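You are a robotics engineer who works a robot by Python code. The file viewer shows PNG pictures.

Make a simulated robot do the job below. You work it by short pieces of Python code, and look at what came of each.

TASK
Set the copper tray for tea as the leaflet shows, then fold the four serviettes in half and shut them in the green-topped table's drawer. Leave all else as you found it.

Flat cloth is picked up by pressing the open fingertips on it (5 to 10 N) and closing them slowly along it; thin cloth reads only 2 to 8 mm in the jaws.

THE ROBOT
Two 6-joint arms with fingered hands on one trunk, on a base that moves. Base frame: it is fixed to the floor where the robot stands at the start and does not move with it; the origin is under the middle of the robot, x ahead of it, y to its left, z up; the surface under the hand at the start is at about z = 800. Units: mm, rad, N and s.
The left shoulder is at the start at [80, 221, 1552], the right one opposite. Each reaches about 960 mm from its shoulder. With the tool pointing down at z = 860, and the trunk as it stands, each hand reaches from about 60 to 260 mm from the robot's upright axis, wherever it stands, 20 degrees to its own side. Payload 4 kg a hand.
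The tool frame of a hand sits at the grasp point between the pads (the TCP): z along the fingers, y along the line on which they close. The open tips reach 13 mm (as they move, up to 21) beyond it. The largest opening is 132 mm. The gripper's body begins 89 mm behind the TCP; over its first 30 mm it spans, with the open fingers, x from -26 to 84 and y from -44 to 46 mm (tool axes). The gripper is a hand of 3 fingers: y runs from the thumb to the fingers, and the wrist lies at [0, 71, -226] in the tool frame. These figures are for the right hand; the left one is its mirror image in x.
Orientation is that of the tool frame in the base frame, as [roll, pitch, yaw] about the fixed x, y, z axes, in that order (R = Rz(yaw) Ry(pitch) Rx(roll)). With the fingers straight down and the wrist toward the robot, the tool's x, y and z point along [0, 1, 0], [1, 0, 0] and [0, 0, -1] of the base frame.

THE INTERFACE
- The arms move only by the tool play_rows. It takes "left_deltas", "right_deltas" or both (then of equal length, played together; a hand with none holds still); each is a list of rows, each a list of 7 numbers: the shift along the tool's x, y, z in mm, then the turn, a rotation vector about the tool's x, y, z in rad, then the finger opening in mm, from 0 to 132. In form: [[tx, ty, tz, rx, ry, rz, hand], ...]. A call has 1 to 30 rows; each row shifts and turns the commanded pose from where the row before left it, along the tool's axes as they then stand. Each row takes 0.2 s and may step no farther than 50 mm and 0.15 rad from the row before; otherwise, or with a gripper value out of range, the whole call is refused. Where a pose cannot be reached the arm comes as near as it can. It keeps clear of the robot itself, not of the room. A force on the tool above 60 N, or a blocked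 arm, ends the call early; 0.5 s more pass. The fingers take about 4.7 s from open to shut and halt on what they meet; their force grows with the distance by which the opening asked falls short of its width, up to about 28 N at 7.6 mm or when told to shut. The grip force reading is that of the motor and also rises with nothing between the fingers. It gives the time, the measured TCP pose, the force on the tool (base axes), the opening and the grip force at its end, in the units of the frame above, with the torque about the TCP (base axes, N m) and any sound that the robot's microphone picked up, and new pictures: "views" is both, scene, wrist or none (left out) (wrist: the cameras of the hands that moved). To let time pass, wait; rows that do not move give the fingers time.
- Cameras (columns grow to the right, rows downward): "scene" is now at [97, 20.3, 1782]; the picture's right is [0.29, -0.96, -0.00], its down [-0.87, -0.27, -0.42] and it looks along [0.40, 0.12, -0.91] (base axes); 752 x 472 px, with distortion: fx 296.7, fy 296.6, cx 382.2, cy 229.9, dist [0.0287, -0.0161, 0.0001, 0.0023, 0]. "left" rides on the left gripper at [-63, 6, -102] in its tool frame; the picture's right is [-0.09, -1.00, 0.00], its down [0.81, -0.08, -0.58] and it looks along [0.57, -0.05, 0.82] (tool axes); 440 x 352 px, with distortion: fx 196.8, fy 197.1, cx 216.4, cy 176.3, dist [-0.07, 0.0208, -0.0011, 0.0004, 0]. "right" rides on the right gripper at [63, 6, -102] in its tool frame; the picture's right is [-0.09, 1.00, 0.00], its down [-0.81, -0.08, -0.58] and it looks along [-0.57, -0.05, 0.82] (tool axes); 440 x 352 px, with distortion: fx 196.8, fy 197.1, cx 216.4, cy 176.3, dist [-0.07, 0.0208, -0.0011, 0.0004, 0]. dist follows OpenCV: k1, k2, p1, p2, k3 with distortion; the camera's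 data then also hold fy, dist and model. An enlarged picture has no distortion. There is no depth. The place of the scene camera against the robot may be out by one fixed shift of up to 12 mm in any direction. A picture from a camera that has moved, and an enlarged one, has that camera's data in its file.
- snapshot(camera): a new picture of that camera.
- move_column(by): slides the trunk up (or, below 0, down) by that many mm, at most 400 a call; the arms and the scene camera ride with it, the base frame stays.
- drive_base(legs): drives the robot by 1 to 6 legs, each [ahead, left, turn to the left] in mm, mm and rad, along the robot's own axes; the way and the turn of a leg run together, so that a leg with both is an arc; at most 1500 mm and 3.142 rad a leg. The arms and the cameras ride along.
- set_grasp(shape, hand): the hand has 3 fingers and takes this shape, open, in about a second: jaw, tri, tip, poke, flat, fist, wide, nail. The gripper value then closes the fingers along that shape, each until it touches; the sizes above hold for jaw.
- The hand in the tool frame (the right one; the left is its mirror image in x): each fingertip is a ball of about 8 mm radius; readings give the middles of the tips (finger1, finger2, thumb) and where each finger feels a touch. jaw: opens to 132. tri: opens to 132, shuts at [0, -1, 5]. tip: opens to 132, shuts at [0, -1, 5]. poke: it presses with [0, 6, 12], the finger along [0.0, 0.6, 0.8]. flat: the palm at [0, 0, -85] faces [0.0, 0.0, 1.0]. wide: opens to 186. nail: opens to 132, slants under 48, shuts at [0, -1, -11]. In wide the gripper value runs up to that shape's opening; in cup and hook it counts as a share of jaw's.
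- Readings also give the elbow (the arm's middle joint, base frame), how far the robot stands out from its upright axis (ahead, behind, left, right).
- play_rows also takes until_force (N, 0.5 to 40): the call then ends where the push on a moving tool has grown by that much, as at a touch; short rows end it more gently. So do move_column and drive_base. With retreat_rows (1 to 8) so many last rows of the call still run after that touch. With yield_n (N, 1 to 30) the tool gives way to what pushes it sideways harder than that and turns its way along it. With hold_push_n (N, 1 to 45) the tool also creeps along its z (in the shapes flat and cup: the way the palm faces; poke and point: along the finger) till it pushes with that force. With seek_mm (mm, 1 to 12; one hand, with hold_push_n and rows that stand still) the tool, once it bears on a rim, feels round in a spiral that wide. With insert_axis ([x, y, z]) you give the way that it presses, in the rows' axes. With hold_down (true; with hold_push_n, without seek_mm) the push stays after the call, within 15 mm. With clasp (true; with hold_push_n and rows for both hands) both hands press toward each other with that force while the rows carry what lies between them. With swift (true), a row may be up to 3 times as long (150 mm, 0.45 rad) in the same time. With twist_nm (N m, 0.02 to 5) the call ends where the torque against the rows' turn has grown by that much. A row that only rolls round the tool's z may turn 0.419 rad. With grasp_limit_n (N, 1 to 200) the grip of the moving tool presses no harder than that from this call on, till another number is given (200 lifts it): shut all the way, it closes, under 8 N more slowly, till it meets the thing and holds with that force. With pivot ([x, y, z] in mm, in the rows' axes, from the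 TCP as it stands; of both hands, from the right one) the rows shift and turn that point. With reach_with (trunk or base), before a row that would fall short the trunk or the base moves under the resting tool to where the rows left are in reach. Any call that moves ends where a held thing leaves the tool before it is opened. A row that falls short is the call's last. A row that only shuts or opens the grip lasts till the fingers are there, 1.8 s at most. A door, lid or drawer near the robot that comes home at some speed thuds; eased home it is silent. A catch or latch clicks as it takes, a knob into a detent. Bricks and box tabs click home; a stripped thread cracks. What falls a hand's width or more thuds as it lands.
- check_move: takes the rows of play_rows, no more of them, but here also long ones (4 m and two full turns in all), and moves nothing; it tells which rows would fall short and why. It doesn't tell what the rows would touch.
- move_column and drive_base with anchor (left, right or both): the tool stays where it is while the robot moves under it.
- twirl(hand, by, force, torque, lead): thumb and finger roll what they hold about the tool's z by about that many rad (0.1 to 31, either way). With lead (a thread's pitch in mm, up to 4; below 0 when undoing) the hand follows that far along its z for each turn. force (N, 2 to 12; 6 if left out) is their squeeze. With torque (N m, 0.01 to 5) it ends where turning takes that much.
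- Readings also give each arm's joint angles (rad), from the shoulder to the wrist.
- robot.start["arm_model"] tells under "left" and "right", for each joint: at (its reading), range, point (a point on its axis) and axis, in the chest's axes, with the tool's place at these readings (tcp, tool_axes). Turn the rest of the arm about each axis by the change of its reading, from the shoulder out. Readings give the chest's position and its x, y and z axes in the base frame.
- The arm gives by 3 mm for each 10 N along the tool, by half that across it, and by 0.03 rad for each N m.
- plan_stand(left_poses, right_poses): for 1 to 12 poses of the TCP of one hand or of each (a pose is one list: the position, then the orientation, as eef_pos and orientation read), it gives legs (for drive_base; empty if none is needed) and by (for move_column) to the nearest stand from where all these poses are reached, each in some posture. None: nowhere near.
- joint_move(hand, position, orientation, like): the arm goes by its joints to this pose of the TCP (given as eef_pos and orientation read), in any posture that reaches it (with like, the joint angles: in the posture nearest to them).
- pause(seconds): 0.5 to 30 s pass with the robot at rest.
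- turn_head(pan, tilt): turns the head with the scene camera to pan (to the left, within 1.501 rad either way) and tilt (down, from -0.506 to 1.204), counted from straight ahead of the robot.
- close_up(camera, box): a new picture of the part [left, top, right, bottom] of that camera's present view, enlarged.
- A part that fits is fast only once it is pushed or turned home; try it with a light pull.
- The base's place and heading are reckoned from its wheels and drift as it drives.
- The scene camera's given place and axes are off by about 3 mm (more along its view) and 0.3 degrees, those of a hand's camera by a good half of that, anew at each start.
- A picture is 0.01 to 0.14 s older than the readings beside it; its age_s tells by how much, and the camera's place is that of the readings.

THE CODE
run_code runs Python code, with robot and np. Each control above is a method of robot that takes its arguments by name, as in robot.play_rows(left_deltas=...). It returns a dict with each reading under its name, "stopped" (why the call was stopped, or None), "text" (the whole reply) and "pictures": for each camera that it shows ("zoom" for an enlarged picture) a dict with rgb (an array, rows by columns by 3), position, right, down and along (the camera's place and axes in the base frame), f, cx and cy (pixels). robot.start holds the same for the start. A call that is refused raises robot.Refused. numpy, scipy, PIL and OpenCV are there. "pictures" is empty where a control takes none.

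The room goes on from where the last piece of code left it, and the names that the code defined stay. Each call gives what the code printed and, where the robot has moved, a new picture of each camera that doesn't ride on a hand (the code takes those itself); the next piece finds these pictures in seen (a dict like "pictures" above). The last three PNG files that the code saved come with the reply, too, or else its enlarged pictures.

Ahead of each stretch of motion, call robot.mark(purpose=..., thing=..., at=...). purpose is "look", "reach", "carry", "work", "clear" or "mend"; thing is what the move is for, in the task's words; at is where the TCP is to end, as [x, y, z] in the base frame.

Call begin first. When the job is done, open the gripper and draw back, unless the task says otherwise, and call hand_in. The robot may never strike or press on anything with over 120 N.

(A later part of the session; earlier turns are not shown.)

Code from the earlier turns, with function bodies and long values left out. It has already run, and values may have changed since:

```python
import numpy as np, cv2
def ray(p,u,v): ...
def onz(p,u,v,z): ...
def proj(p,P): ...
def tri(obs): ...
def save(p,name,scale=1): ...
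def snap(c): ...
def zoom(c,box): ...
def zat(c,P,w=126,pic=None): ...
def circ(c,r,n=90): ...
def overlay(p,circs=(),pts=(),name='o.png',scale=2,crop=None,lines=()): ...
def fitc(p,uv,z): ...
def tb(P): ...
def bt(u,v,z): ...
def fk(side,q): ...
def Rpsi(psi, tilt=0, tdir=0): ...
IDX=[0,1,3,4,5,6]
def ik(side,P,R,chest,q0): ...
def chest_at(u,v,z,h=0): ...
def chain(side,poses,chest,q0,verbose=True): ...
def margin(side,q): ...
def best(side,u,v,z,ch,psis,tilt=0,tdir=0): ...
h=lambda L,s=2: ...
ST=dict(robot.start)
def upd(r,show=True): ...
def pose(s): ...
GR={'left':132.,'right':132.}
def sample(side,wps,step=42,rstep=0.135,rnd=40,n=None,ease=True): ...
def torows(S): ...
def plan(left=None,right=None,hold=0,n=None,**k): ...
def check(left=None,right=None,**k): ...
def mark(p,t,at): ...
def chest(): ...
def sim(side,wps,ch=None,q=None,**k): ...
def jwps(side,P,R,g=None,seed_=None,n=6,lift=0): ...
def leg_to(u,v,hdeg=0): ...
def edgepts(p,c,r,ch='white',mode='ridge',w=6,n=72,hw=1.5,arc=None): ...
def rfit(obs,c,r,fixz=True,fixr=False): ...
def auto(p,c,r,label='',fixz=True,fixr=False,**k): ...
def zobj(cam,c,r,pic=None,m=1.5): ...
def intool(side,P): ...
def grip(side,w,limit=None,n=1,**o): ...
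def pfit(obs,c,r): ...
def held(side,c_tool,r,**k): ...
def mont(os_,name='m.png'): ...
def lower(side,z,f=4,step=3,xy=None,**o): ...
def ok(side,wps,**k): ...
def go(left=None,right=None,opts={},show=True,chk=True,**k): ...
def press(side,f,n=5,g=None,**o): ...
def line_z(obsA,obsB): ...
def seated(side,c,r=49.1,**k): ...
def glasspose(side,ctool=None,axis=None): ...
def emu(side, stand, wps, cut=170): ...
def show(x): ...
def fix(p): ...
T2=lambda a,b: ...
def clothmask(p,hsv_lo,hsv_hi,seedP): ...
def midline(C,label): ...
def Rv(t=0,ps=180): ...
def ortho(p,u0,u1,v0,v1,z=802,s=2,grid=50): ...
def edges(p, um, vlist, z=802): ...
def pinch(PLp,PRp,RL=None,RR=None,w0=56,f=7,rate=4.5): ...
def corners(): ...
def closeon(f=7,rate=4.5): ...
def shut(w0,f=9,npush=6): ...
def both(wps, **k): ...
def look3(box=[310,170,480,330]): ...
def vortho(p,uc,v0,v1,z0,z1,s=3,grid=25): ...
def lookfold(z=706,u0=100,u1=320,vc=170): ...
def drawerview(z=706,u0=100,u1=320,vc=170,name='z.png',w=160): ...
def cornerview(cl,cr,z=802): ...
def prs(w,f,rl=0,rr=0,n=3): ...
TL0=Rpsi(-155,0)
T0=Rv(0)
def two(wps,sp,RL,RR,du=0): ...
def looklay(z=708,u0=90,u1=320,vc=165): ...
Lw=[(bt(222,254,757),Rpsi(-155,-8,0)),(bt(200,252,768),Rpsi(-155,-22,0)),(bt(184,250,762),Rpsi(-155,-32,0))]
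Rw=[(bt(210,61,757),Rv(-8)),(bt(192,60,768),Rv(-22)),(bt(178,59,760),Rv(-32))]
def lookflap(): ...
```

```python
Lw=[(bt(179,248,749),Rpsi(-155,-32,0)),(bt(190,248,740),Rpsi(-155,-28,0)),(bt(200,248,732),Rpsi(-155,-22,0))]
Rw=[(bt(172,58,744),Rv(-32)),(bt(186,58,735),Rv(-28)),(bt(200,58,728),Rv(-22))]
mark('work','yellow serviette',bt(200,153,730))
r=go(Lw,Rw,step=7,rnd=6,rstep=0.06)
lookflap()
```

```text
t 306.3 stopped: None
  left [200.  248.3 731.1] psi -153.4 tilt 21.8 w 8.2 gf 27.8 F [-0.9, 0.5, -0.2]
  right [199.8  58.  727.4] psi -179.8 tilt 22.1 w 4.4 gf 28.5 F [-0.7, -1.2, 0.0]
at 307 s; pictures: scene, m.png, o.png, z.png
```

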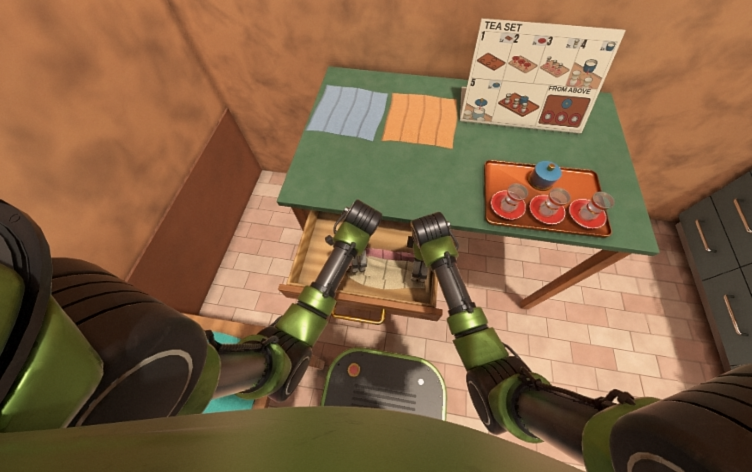

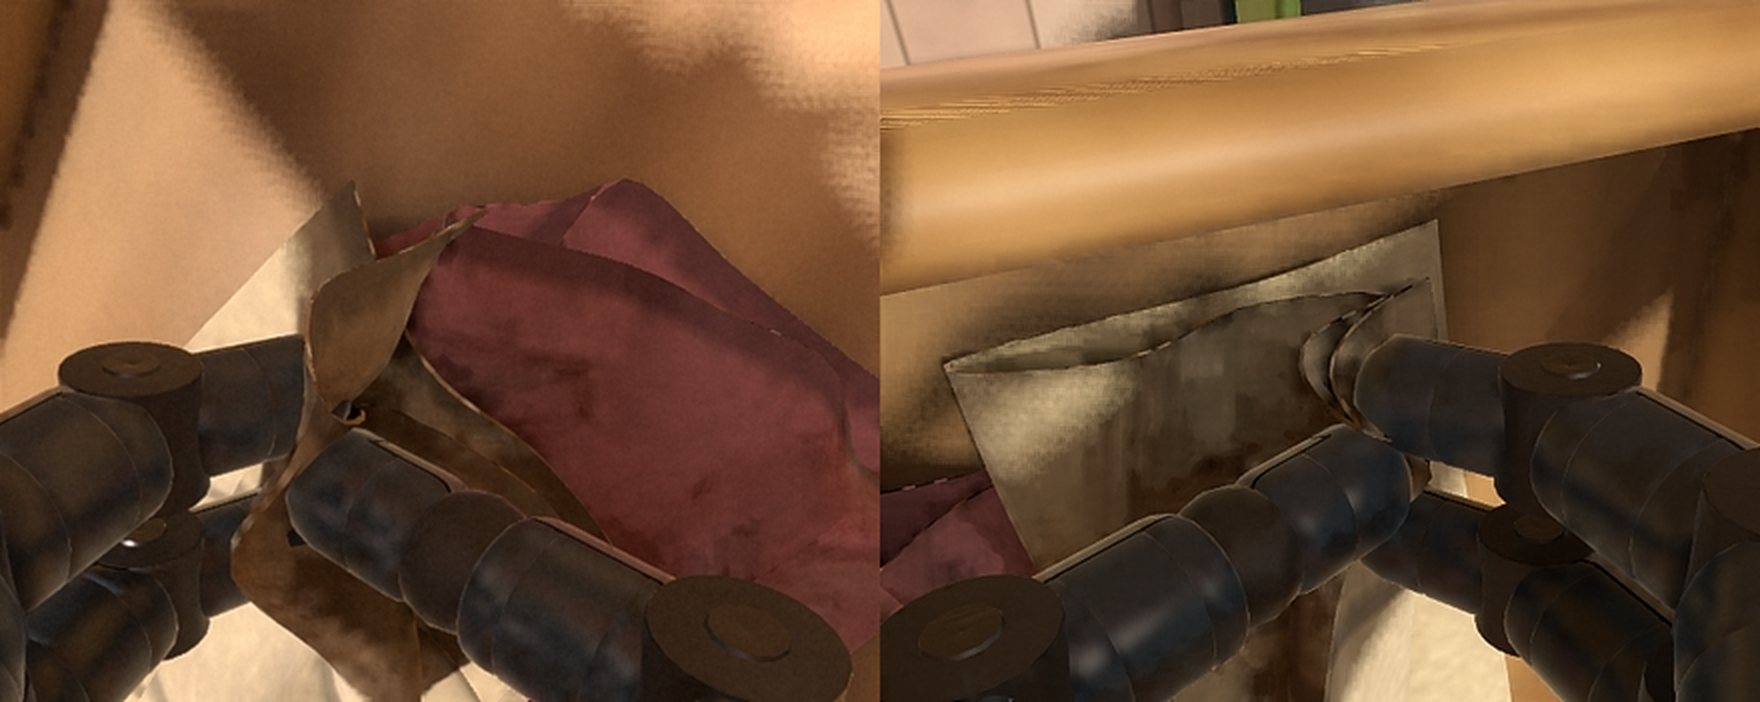

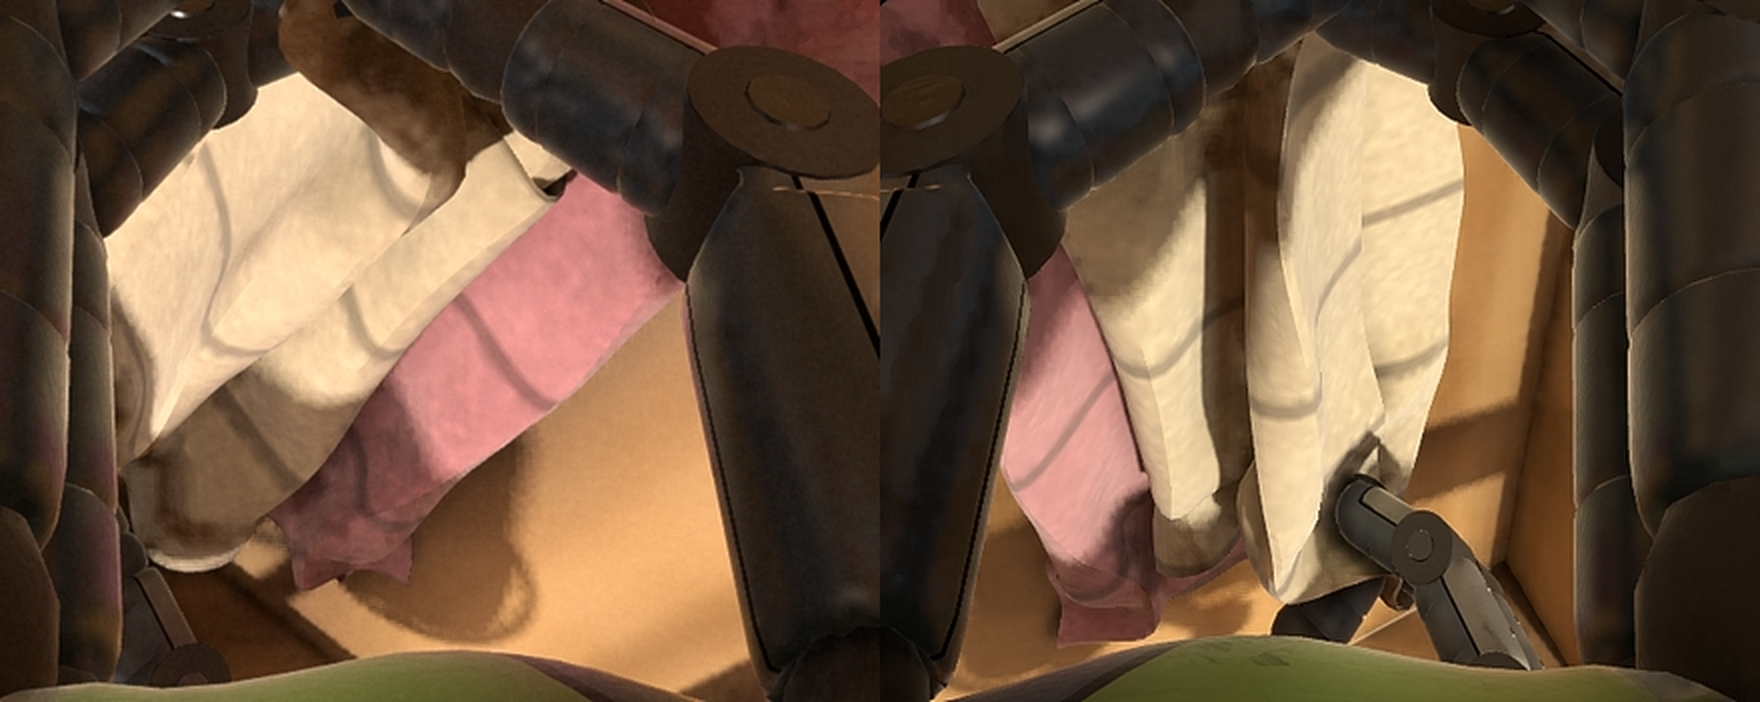

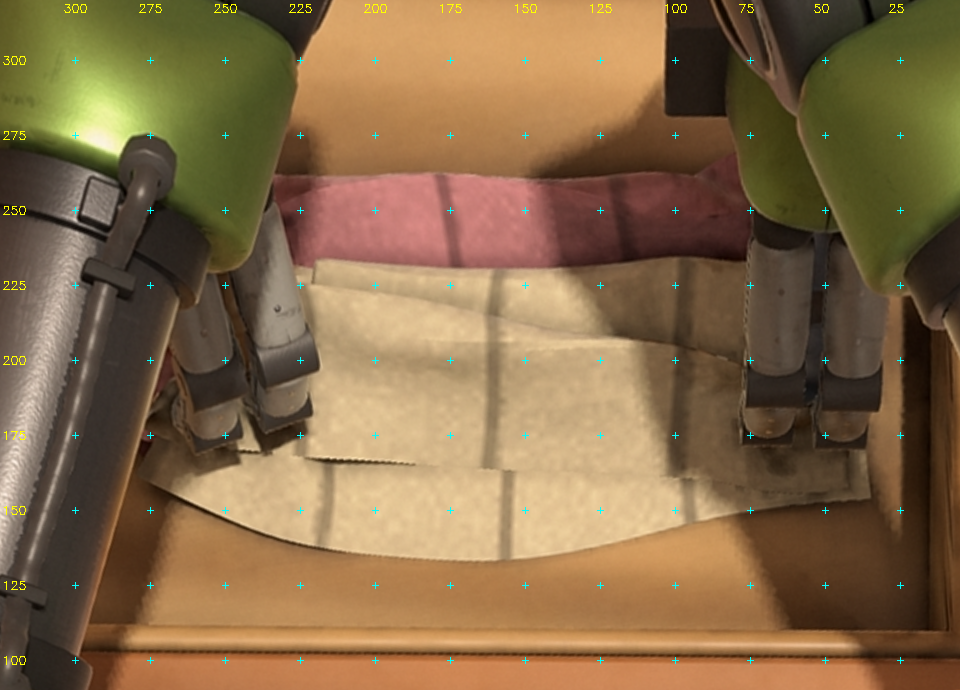

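```python
Lw=[(bt(196,248,731),Rpsi(-155,-8,0),28)];Rw=[(bt(199,58,728),Rv(-8),28)]
mark('clear','yellow serviette',bt(198,153,730))
r=go(Lw,Rw,step=7,rstep=0.05,hold=1)
print(r['left_fingertips'],r['right_fingertips'])
lookflap()
```

```text
t 308.2 stopped: None
  left [196.5 248.  731.2] psi -154.8 tilt 8.1 w 27.5 gf 0.1 F [-0.1, 0.3, -0.8]
  right [199.2  57.9 728.2] psi -179.9 tilt 8.0 w 26.9 gf 0.0 F [0.1, -0.7, -0.2]
[[-12.4, 21.7, 4.6], [11.7, 21.7, 5.3], [0.4, -23.0, 3.9]] [[12.2, 20.9, 5.0], [-11.7, 22.3, 4.9], [0.1, -22.9, 4.4]]
at 308 s; pictures: scene, m.png, o.png, z.png
```

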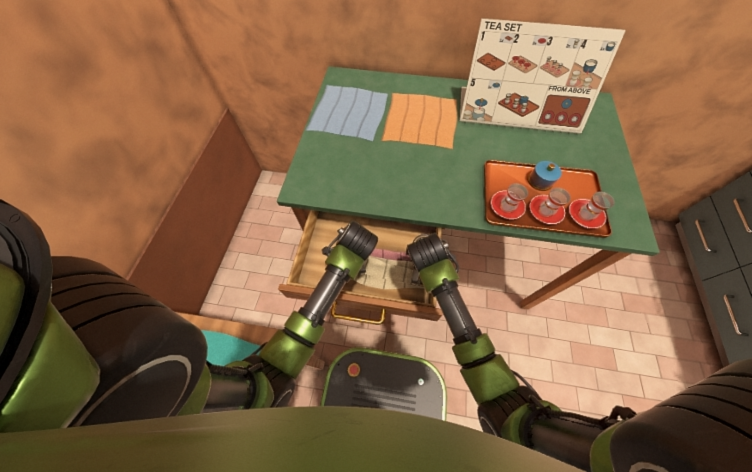

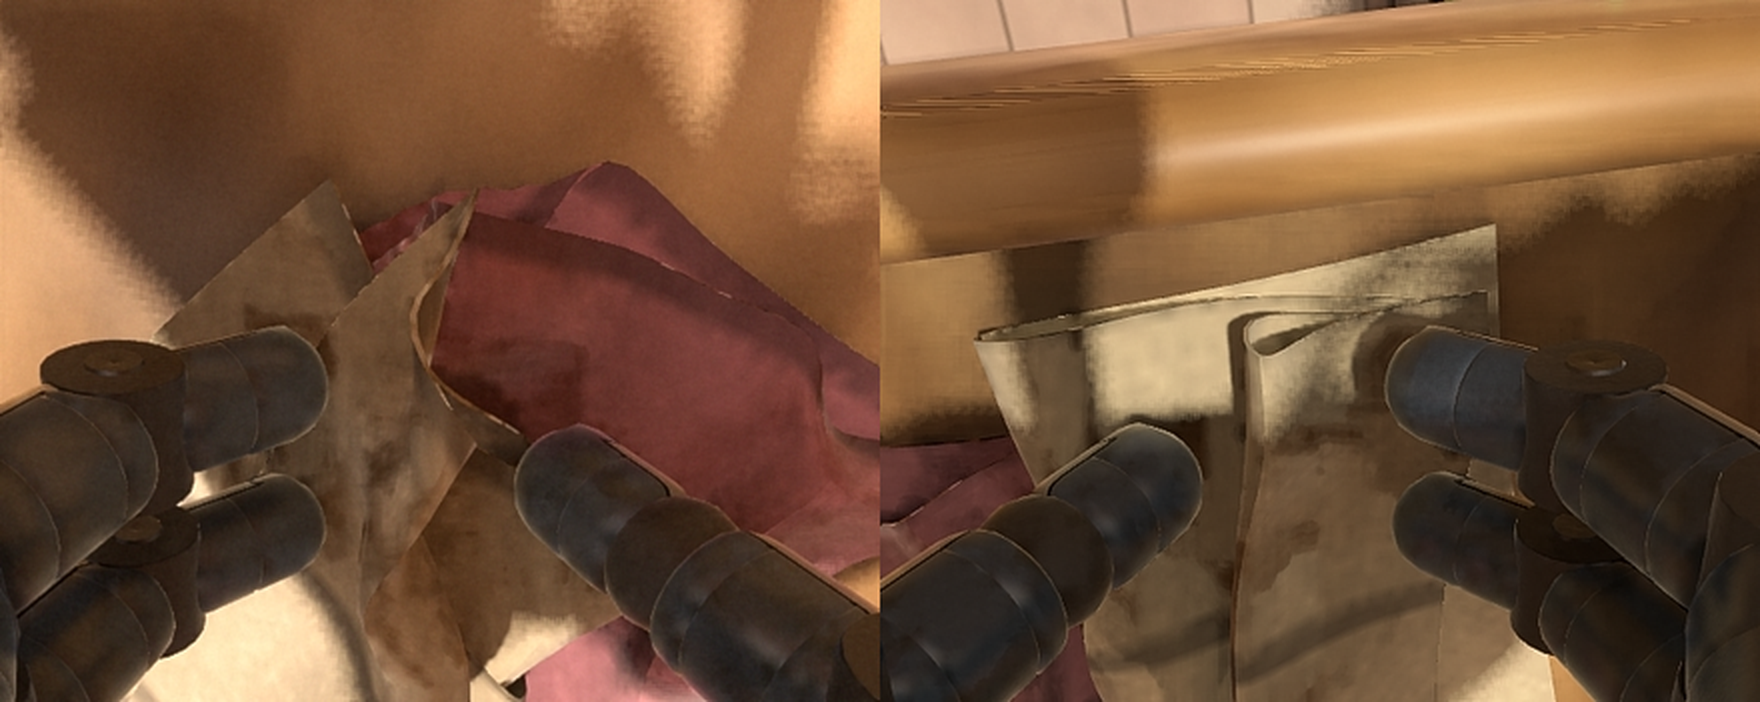

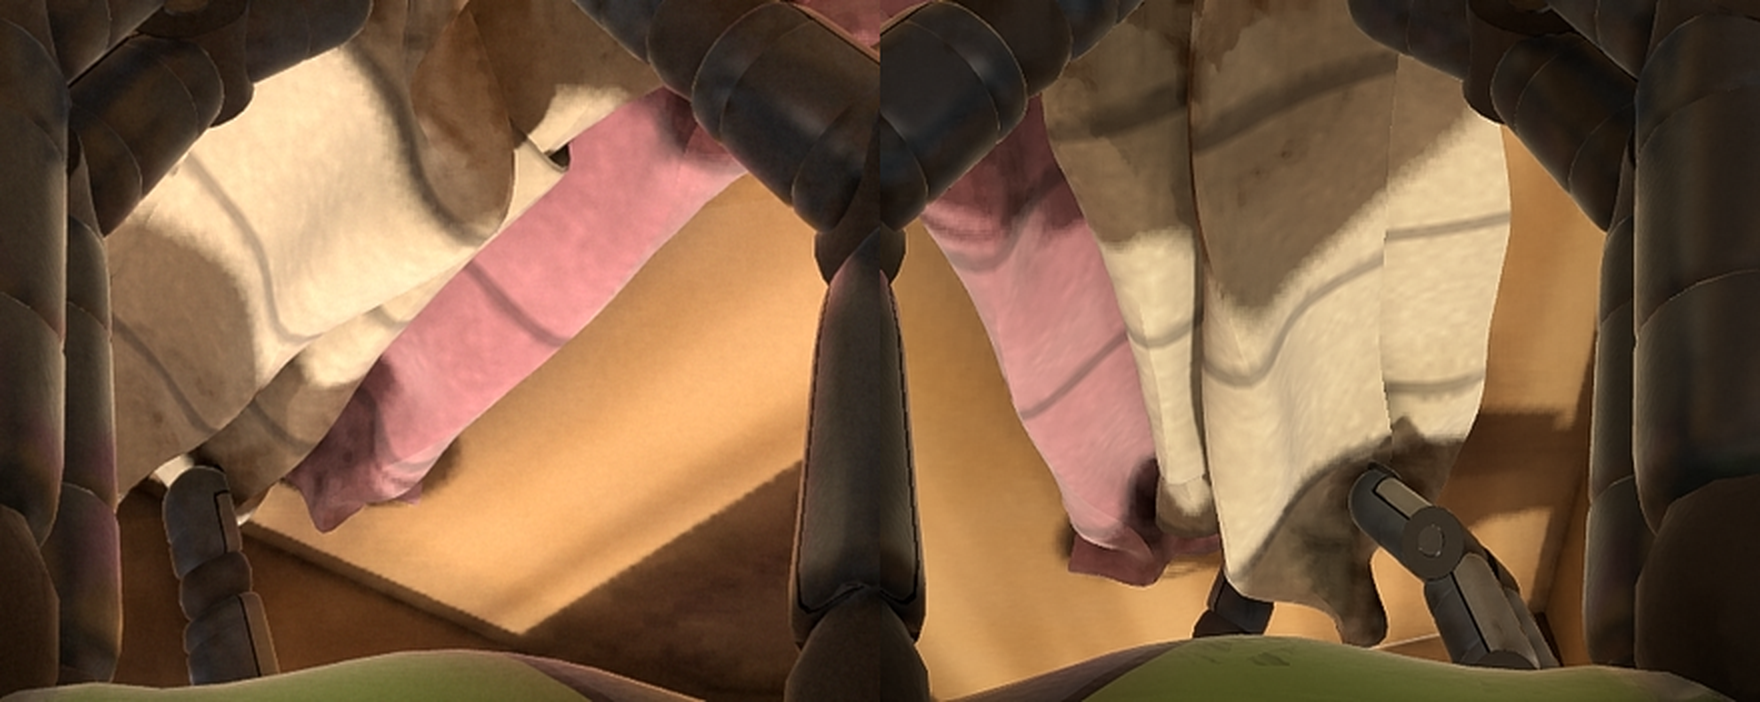

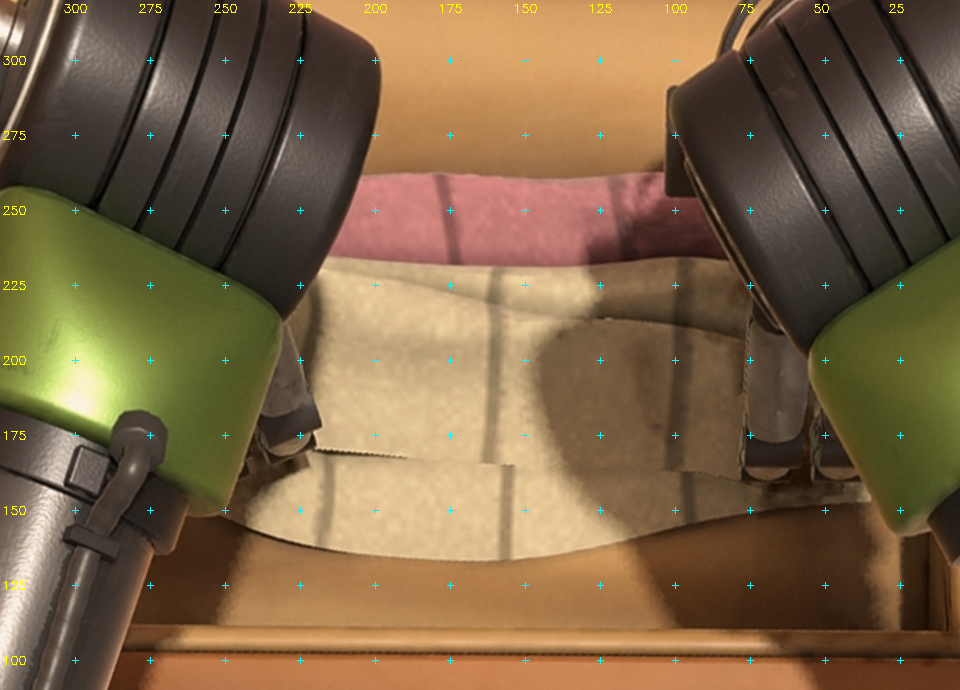

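```python
zl=zoom('left',[150,70,270,190]);zr=zoom('right',[200,260,280,335]);zl2=zoom('left',[120,50,320,210]);zr2=zoom('right',[130,170,330,330])
save(np.hstack([zl['rgb'],zr['rgb']]),'m.png',2)
X,e=tri([(zl2,477/2,188/2),(zr2,(1375-880)/2,643/2)]);print(tb(X),e)
for z in (715,725,735,745): print(z,tb(onz(zl2,477/2,188/2,z)))
pl=snap('left');pr=snap('right')
a=ortho(pl,120,270,190,310,720,s=5,grid=25)[0];b=ortho(pr,120,270,10,130,714,s=5,grid=25)[0]
save(np.hstack([a,b]),'o.png',1)
```

```text
[182.8 290.3 738.8] [3.8, 3.8]
715 [179.2 286.6 715. ]
725 [179.1 288.  725. ]
735 [179.  289.5 735. ]
745 [178.9 290.9 745. ]
at 308 s; pictures: m.png, o.png
```

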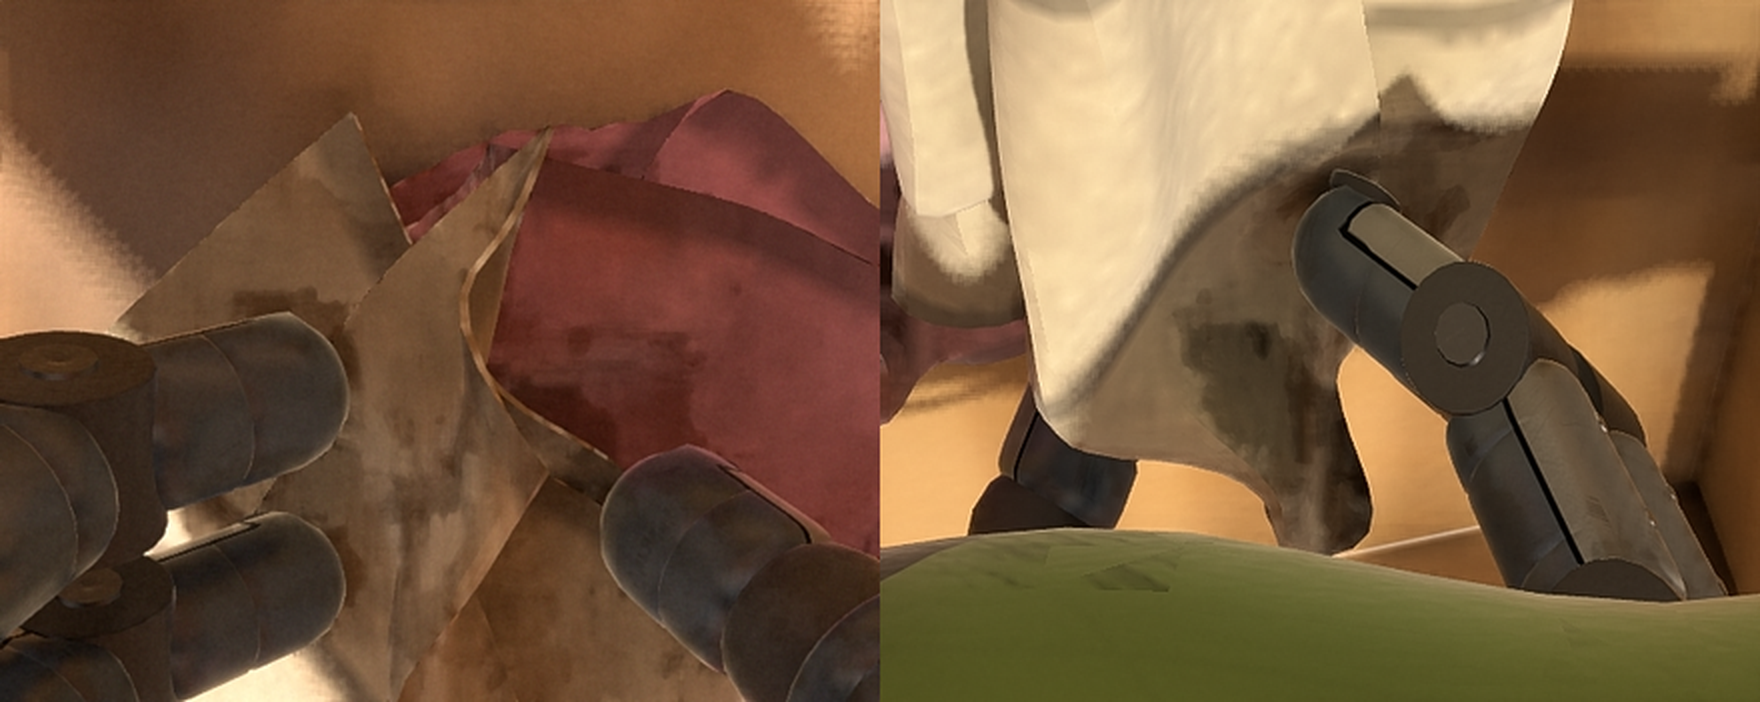

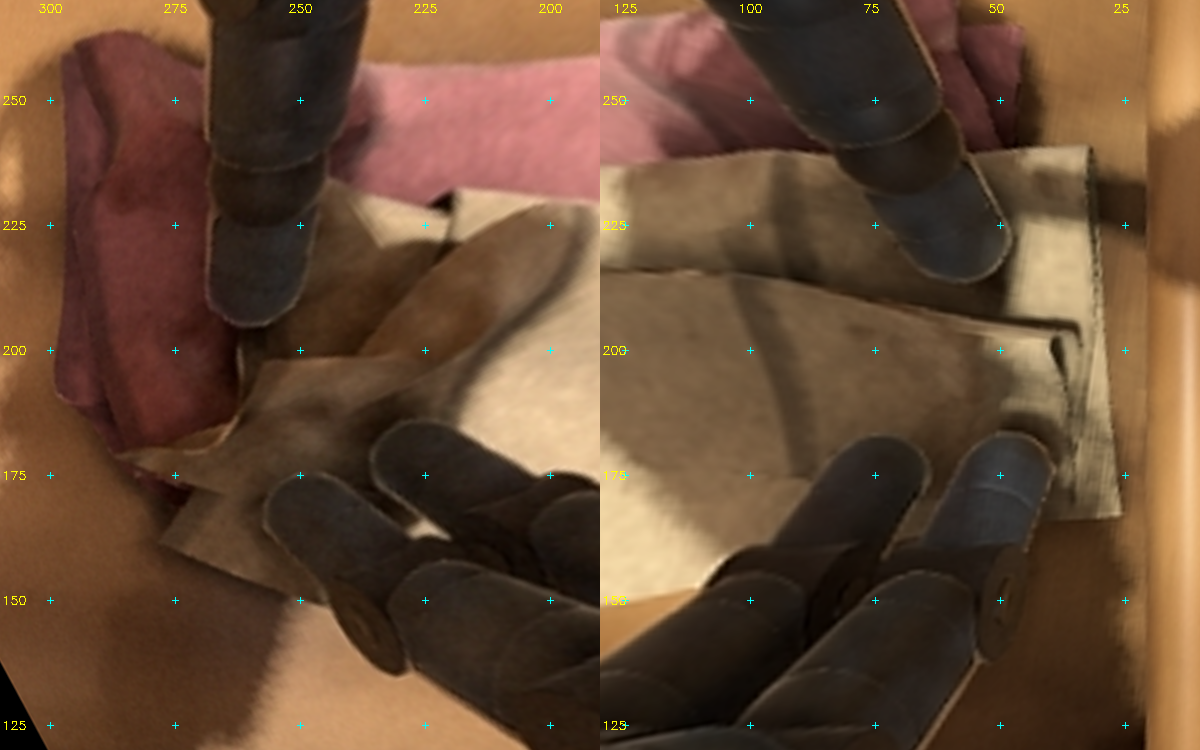

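```python
def fkq(side,stand,P,R,q0):
    q,e,pts=ik(side,P,R,chest_at(*stand),np.array(q0,float));return q,e,pts
def trial(side,stand,wps,q0):
    q=np.array(q0,float)
    for (u,v,z,psi,t) in wps:
        for _ in range(3): q,e,pts=ik(side,bt(u,v,z),Rpsi(psi,t,0),chest_at(*stand),q)
        print('  ',side,(u,v,z,psi,t),'e%.0f m%.2f'%(e,margin(side,q)),np.array2string(q[IDX],precision=2),'elbow',tb(pts[3]).round())
qL=[0,0.3,0,1.0,0,-1.9,0];qR=[0,0.3,0,1.0,0,-1.9,0]
for st in [(-218.6,106.8,1350,0),(-218.6,106.8,1500,0),(-120,106.8,1500,0),(-120,106.8,1580,0)]:
    print(st)
    for side,v,q0 in (('left',260,qL),('right',65,qR)):
        trial(side,st,[(150,v,940,0,0),(280,v,790,0,0),(195,v,735,0,0),(195,v,735,0,-20)],q0)
for st in [(50,120,1500,0),(50,120,1400,0)]:
    print(st)
    trial('left',st,[(673,212,813,0,0),(600,212,1040,0,0),(600,212,1040,0,15),(675,490,813,0,0),(600,450,1040,0,15)],qL)
    trial('right',st,[(673,10,813,0,0),(600,10,1040,0,0),(600,10,1040,0,15),(670,290,813,0,0),(600,250,1040,0,15)],qR)
```

```text
(-218.6, 106.8, 1350, 0)
   left (150, 260, 940, 0, 0) e146 m0.00 [-0.24 -0.46  2.45  0.18 -2.01  0.37] elbow [-270.  359.  997.]
   left (280, 260, 790, 0, 0) e85 m0.00 [-0.15  0.11  1.56  0.12 -2.01  0.21] elbow [-62. 315. 982.]
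   left (195, 260, 735, 0, 0) e61 m0.00 [-0.18 -0.07  1.65  0.13 -2.01  0.23] elbow [-130.  325.  974.]
   left (195, 260, 735, 0, -20) e51 m-0.11 [-0.14  0.82  0.03  0.13 -2.01  0.13] elbow [ 155.  285. 1122.]
   right (150, 65, 940, 0, 0) e135 m0.00 [-0.53 -0.27  2.33  0.43 -2.01  0.85] elbow [-195. -146.  978.]
   right (280, 65, 790, 0, 0) e71 m0.00 [-0.37  0.27  1.37  0.29 -2.01  0.51] elbow [-15. -66. 999.]
   right (195, 65, 735, 0, 0) e47 m0.00 [-0.44  0.07  1.5   0.32 -2.01  0.56] elbow [-83. -87. 979.]
   right (195, 65, 735, 0, -20) e33 m-0.11 [-0.36  0.86  0.03  0.33 -2.01  0.31] elbow [ 147.   -6. 1134.]
(-218.6, 106.8, 1500, 0)
   left (150, 260, 940, 0, 0) e85 m0.00 [-0.21 -0.29  1.99  0.16 -2.01  0.29] elbow [-210.  342. 1130.]
   left (280, 260, 790, 0, 0) e0 m0.12 [-0.14  0.44  0.75  0.09 -1.89  0.13] elbow [  50.  301. 1177.]
   left (195, 260, 735, 0, 0) e0 m0.20 [-0.16  0.23  0.89  0.11 -1.81  0.15] elbow [ -22.  307. 1144.]
   left (195, 260, 735, 0, -20) e22 m-0.02 [-0.14  0.59  0.21  0.12 -1.76  0.1 ] elbow [  96.  294. 1210.]
   right (150, 65, 940, 0, 0) e72 m0.00 [-0.51 -0.13  1.87  0.37 -2.01  0.69] elbow [-152. -121. 1123.]
   right (280, 65, 790, 0, 0) e0 m0.12 [-0.35  0.59  0.49  0.23 -1.74  0.31] elbow [  84.  -32. 1210.]
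   right (195, 65, 735, 0, 0) e0 m0.22 [-0.42  0.36  0.7   0.27 -1.7   0.36] elbow [  11.  -48. 1162.]
   right (195, 65, 735, 0, -20) e34 m-0.02 [-0.36  0.61  0.21  0.32 -1.7   0.26] elbow [  89.  -27. 1216.]
(-120, 106.8, 1500, 0)
   left (150, 260, 940, 0, 0) e69 m0.00 [-0.32 -0.53  2.19  0.21 -2.01  0.41] elbow [-191.  376. 1157.]
   left (280, 260, 790, 0, 0) e4 m0.00 [-0.17  0.09  1.24  0.12 -2.01  0.18] elbow [  29.  315. 1131.]
   left (195, 260, 735, 0, 0) e0 m0.14 [-0.21 -0.07  1.25  0.14 -1.87  0.21] elbow [ -30.  324. 1124.]
   left (195, 260, 735, 0, -20) e1 m0.00 [-0.17  0.24  0.73  0.17 -2.01  0.16] elbow [  82.  305. 1146.]
   right (150, 65, 940, 0, 0) e56 m0.00 [-0.67 -0.33  2.06  0.46 -2.01  0.87] elbow [-110. -168. 1133.]
   right (280, 65, 790, 0, 0) e0 m0.06 [-0.43  0.2   1.11  0.29 -1.95  0.45] elbow [  59.  -68. 1141.]
   right (195, 65, 735, 0, 0) e0 m0.22 [-0.53  0.05  1.12  0.34 -1.79  0.5 ] elbow [   6.  -86. 1128.]
   right (195, 65, 735, 0, -20) e0 m0.11 [-0.44  0.41  0.46  0.4  -1.85  0.35] elbow [ 123.  -36. 1172.]
(-120, 106.8, 1580, 0)
   left (150, 260, 940, 0, 0) e37 m0.00 [-0.28 -0.39  1.89  0.19 -2.01  0.34] elbow [-147.  357. 1219.]
   left (280, 260, 790, 0, 0) e0 m0.27 [-0.17  0.24  0.78  0.11 -1.71  0.15] elbow [  82.  306. 1226.]
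   left (195, 260, 735, 0, 0) e0 m0.25 [-0.21  0.12  0.74  0.14 -1.55  0.16] elbow [  37.  310. 1213.]
   left (195, 260, 735, 0, -20) e29 m-0.02 [-0.18  0.42  0.21  0.15 -1.56  0.1 ] elbow [ 140.  294. 1253.]
   right (150, 65, 940, 0, 0) e22 m0.00 [-0.63 -0.22  1.77  0.43 -2.01  0.74] elbow [ -79. -141. 1206.]
   right (280, 65, 790, 0, 0) e0 m0.14 [-0.43  0.4   0.53  0.27 -1.58  0.34] elbow [ 121.  -40. 1250.]
   right (195, 65, 735, 0, 0) e0 m0.11 [-0.53  0.3   0.46  0.34 -1.4   0.36] elbow [  85.  -40. 1234.]
   right (195, 65, 735, 0, -20) e41 m-0.02 [-0.45  0.45  0.21  0.38 -1.51  0.26] elbow [ 134.  -29. 1259.]
(50, 120, 1500, 0)
   left (673, 212, 813, 0, 0) e41 m-0.02 [-0.21  0.82  0.21  0.13 -1.57  0.17] elbow [ 420.  279. 1272.]
   left (600, 212, 1040, 0, 0) e82 m-0.11 [-0.24  1.13  0.03  0.17 -2.01  0.28] elbow [ 472.  256. 1376.]
   left (600, 212, 1040, 0, 15) e111 m-0.11 [-0.26  1.15  0.03  0.12 -2.01  0.29] elbow [ 472.  248. 1383.]
   left (675, 490, 813, 0, 0) e45 m-0.02 [ 0.24  0.82  0.21 -0.15 -1.56 -0.19] elbow [ 418.  411. 1273.]
   left (600, 450, 1040, 0, 15) e114 m-0.11 [ 0.23  1.15  0.03 -0.1  -2.01 -0.26] elbow [ 475.  420. 1382.]
   right (673, 10, 813, 0, 0) e39 m-0.02 [-0.18  0.82  0.21  0.12 -1.58  0.15] elbow [ 421.  -48. 1272.]
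   right (600, 10, 1040, 0, 0) e86 m-0.11 [-0.21  1.13  0.03  0.15 -2.01  0.25] elbow [ 474.  -27. 1375.]
   right (600, 10, 1040, 0, 15) e114 m-0.11 [-0.23  1.15  0.03  0.1  -2.01  0.26] elbow [ 475.  -20. 1382.]
   right (670, 290, 813, 0, 0) e98 m-0.02 [-0.58  0.86  0.21  0.36 -1.35  0.44] elbow [ 386.   67. 1285.]
   right (600, 250, 1040, 0, 15) e38 m0.00 [-0.64  0.63  1.15  0.29 -2.01  0.78] elbow [ 329.   49. 1220.]
(50, 120, 1400, 0)
   left (673, 212, 813, 0, 0) e4 m-0.02 [-0.2   0.95  0.21  0.14 -1.83  0.19] elbow [ 446.  274. 1212.]
   left (600, 212, 1040, 0, 0) e139 m-0.11 [-0.26  1.25  0.03  0.19 -2.01  0.39] elbow [ 482.  246. 1318.]
   left (600, 212, 1040, 0, 15) e150 m-0.11 [-0.28  1.27  0.03  0.13 -2.01  0.39] elbow [ 481.  238. 1325.]
   left (675, 490, 813, 0, 0) e8 m-0.02 [ 0.24  0.95  0.21 -0.16 -1.81 -0.22] elbow [ 444.  417. 1214.]
   left (600, 450, 1040, 0, 15) e154 m-0.11 [ 0.24  1.26  0.03 -0.11 -2.01 -0.35] elbow [ 484.  429. 1323.]
   right (673, 10, 813, 0, 0) e2 m-0.02 [-0.18  0.94  0.21  0.12 -1.84  0.17] elbow [ 448.  -44. 1212.]
   right (600, 10, 1040, 0, 0) e143 m-0.11 [-0.23  1.24  0.03  0.17 -2.01  0.35] elbow [ 484.  -19. 1316.]
   right (600, 10, 1040, 0, 15) e154 m-0.11 [-0.25  1.26  0.03  0.11 -2.01  0.35] elbow [ 484.  -11. 1323.]
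   right (670, 290, 813, 0, 0) e62 m-0.02 [-0.57  0.99  0.21  0.36 -1.58  0.5 ] elbow [ 407.   79. 1226.]
   right (600, 250, 1040, 0, 15) e70 m-0.11 [-0.63  1.35  0.03  0.28 -2.    0.69] elbow [ 429.  118. 1356.]
at 308 s; pictures: none, as the robot has not moved
```

```python
mark('mend','yellow serviette',bt(218,60,722))
r=go(right=[(bt(195,60,729),Rv(-1),31),(bt(194.5,60,724),Rv(-0.7),31)],step=5,rstep=0.06,rnd=2)
rows=[[0,0,0,0,0,0,31.]]*4
r=robot.play_rows(right_deltas=rows,hold_push_n=5);upd(r)
P,R=pose('right');print([round(float(x),3) for x in R.T@np.array(r['right_wrist_torque'])])
save(zoom('right',[120,70,320,230]),'m.png',2)
```

```text
t 309.7 stopped: None
  left [196.4 247.9 731. ] psi -154.8 tilt 8.1 w 27.5 gf 0.0 F [0.2, 0.0, -0.9]
  right [194.2  60.1 723.9] psi -179.9 tilt 0.8 w 29.2 gf 0.1 F [0.6, -0.2, -0.1]
t 310.8 stopped: None
  left [196.  247.9 731.1] psi -154.8 tilt 8.1 w 27.5 gf 0.0 F [0.1, 0.4, -0.7]
  right [194.6  60.3 718.9] psi -179.9 tilt 0.6 w 29.9 gf 0.1 F [-0.8, -1.0, 5.7]
[-0.009, -0.049, -0.001]
at 311 s; pictures: scene, m.png
```

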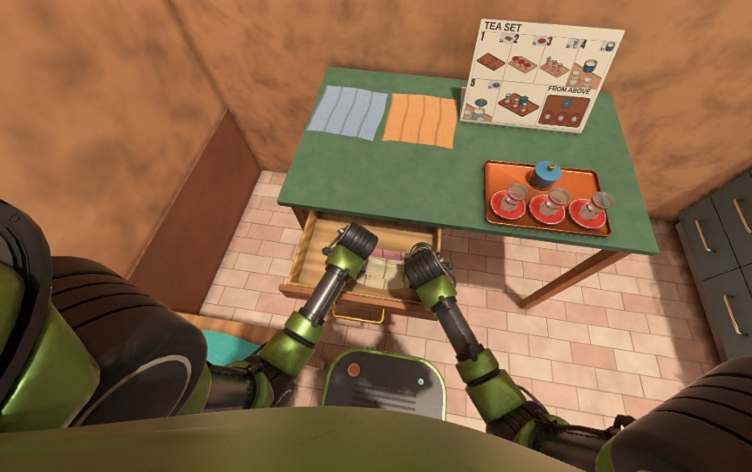

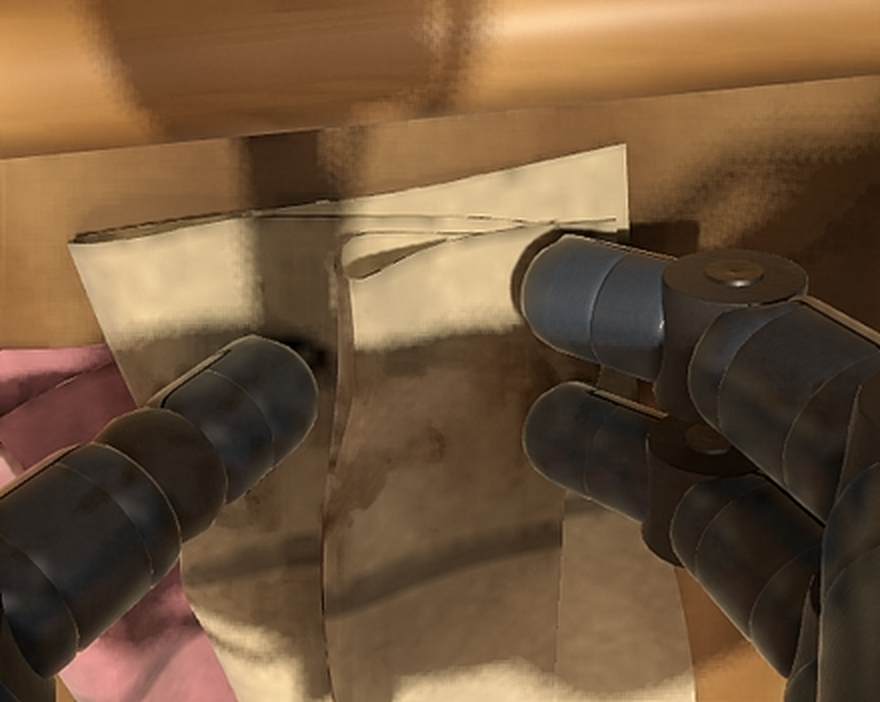

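```python
def sweep(sides,w0,w1,f=4,dw=5.,keep='fingers'):
    n=int(np.ceil(abs(w1-w0)/dw));d=(w1-w0)/n;sg={'fingers':-1,'thumb':1,'mid':0}[keep]
    rows=[[0,sg*d/2,0,0,0,0,float(w0+d*(i+1))] for i in range(n)]
    r=robot.play_rows(**{s+'_deltas':rows for s in sides},hold_push_n=f)
    for s in sides: GR[s]=w1
    upd(r);return r
r=sweep(['right'],31,56)
save(zoom('right',[100,70,340,260]),'m.png',2);drawerview(712,90,320,165)
```

```text
t 312.5 stopped: None
  left [196.2 247.9 731.1] psi -154.8 tilt 8.1 w 27.5 gf 0.0 F [-0.2, 0.3, -0.7]
  right [206.6  60.5 718.2] psi -179.9 tilt 0.3 w 60.2 gf 0.1 F [-0.3, -0.4, 4.3]
at 312 s; pictures: scene, m.png, z.png
```

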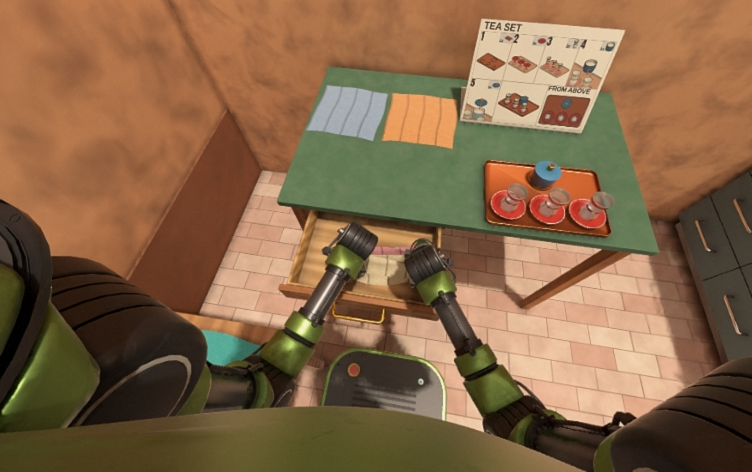

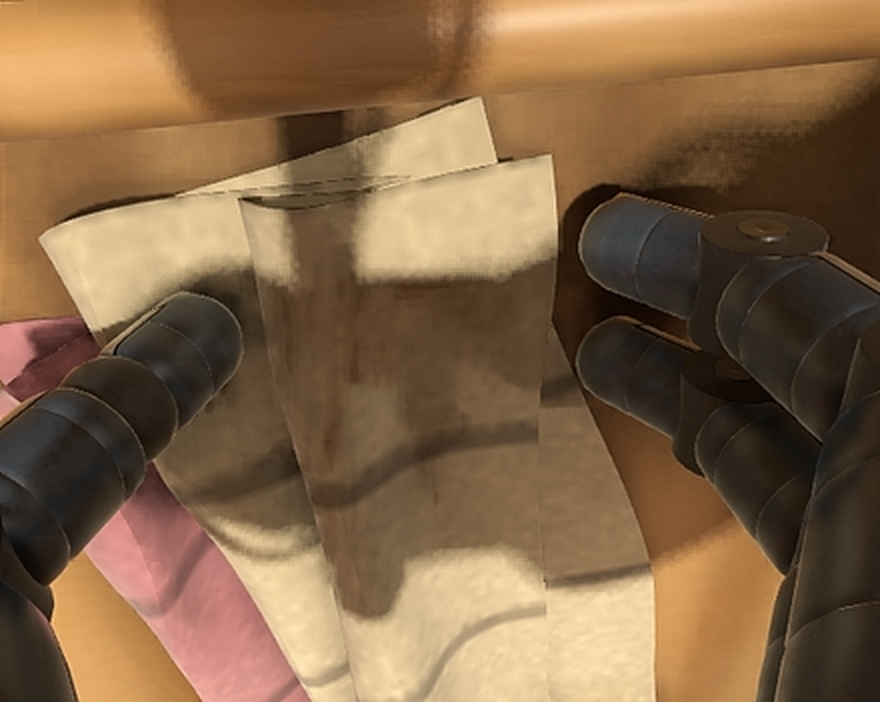

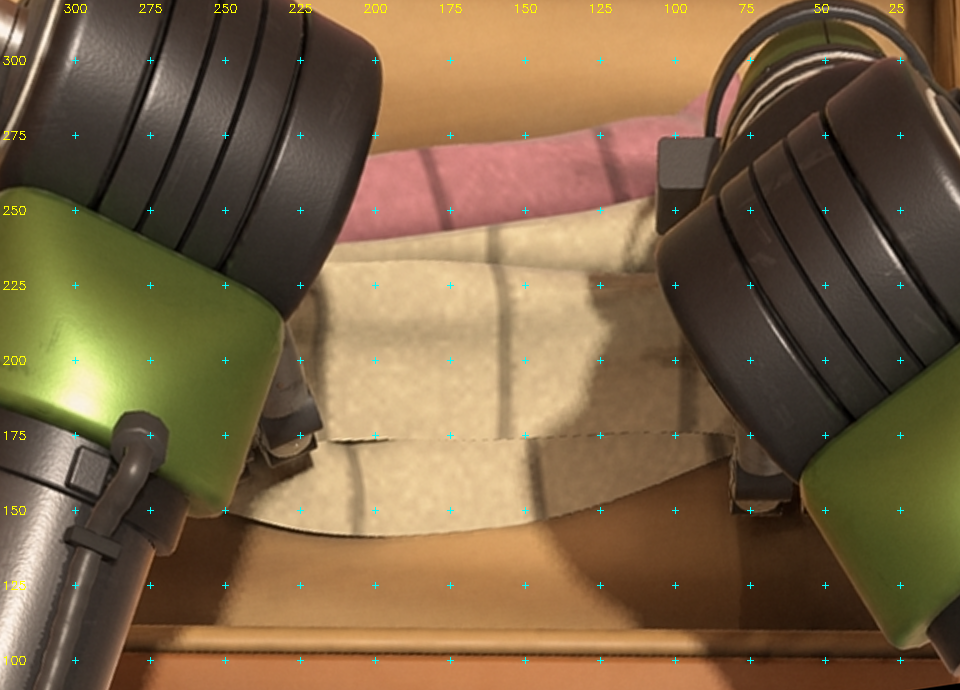

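```python
pl=snap('left');pr=snap('right')
a=ortho(pl,120,310,170,310,722,s=4,grid=25)[0];b=ortho(pr,120,310,10,170,712,s=4,grid=25)[0]
save(np.hstack([a,b]),'o.png',1)
save(np.hstack([zoom('left',[100,170,300,330])['rgb'],zoom('right',[130,170,330,330])['rgb']]),'m.png',2)
# reach for the table work from this stand
for u in (500,530,560):
    print(u);trial('right',(-218.6,106.8,1350,0),[(u,65,813,180,0),(u,65,1000,180,0)],ST['right_joint angles']);trial('left',(-218.6,106.8,1350,0),[(u,265,813,-180,0),(u,265,1000,-180,0)],ST['left_joint angles'])
```

```text
500
   right (500, 65, 813, 180, 0) e0 m0.25 [-0.3   0.65  0.93 -0.25 -0.92 -2.75] elbow [ 103.  -38. 1074.]
   right (500, 65, 1000, 180, 0) e0 m0.13 [-0.3   0.73  1.33 -0.2  -1.39 -2.87] elbow [ 125.  -31. 1098.]
   left (500, 265, 813, -180, 0) e1 m0.00 [-0.11  0.56  1.08 -0.09 -0.95 -3.  ] elbow [  87.  302. 1053.]
   left (500, 265, 1000, -180, 0) e9 m0.00 [-0.11  0.67  1.44 -0.09 -1.42 -3.  ] elbow [ 119.  297. 1080.]
530
   right (530, 65, 813, 180, 0) e0 m0.22 [-0.29  0.78  0.68 -0.26 -0.81 -2.74] elbow [ 137.  -31. 1111.]
   right (530, 65, 1000, 180, 0) e0 m0.13 [-0.29  0.82  1.17 -0.19 -1.32 -2.87] elbow [ 145.  -29. 1122.]
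   left (530, 265, 813, -180, 0) e1 m0.00 [-0.1   0.67  0.89 -0.09 -0.87 -3.  ] elbow [ 119.  300. 1081.]
   left (530, 265, 1000, -180, 0) e9 m0.00 [-0.11  0.75  1.3  -0.09 -1.35 -3.  ] elbow [ 140.  296. 1102.]
560
   right (560, 65, 813, 180, 0) e4 m-0.02 [-0.28  1.02  0.21 -0.33 -0.57 -2.65] elbow [ 185.  -22. 1188.]
   right (560, 65, 1000, 180, 0) e0 m0.14 [-0.28  0.91  0.98 -0.19 -1.22 -2.86] elbow [ 166.  -27. 1152.]
   left (560, 265, 813, -180, 0) e0 m0.00 [-0.1   0.82  0.61 -0.09 -0.74 -3.  ] elbow [ 157.  298. 1124.]
   left (560, 265, 1000, -180, 0) e8 m0.00 [-0.1   0.84  1.13 -0.09 -1.27 -3.  ] elbow [ 161.  295. 1128.]
at 312 s; pictures: o.png, m.png
```

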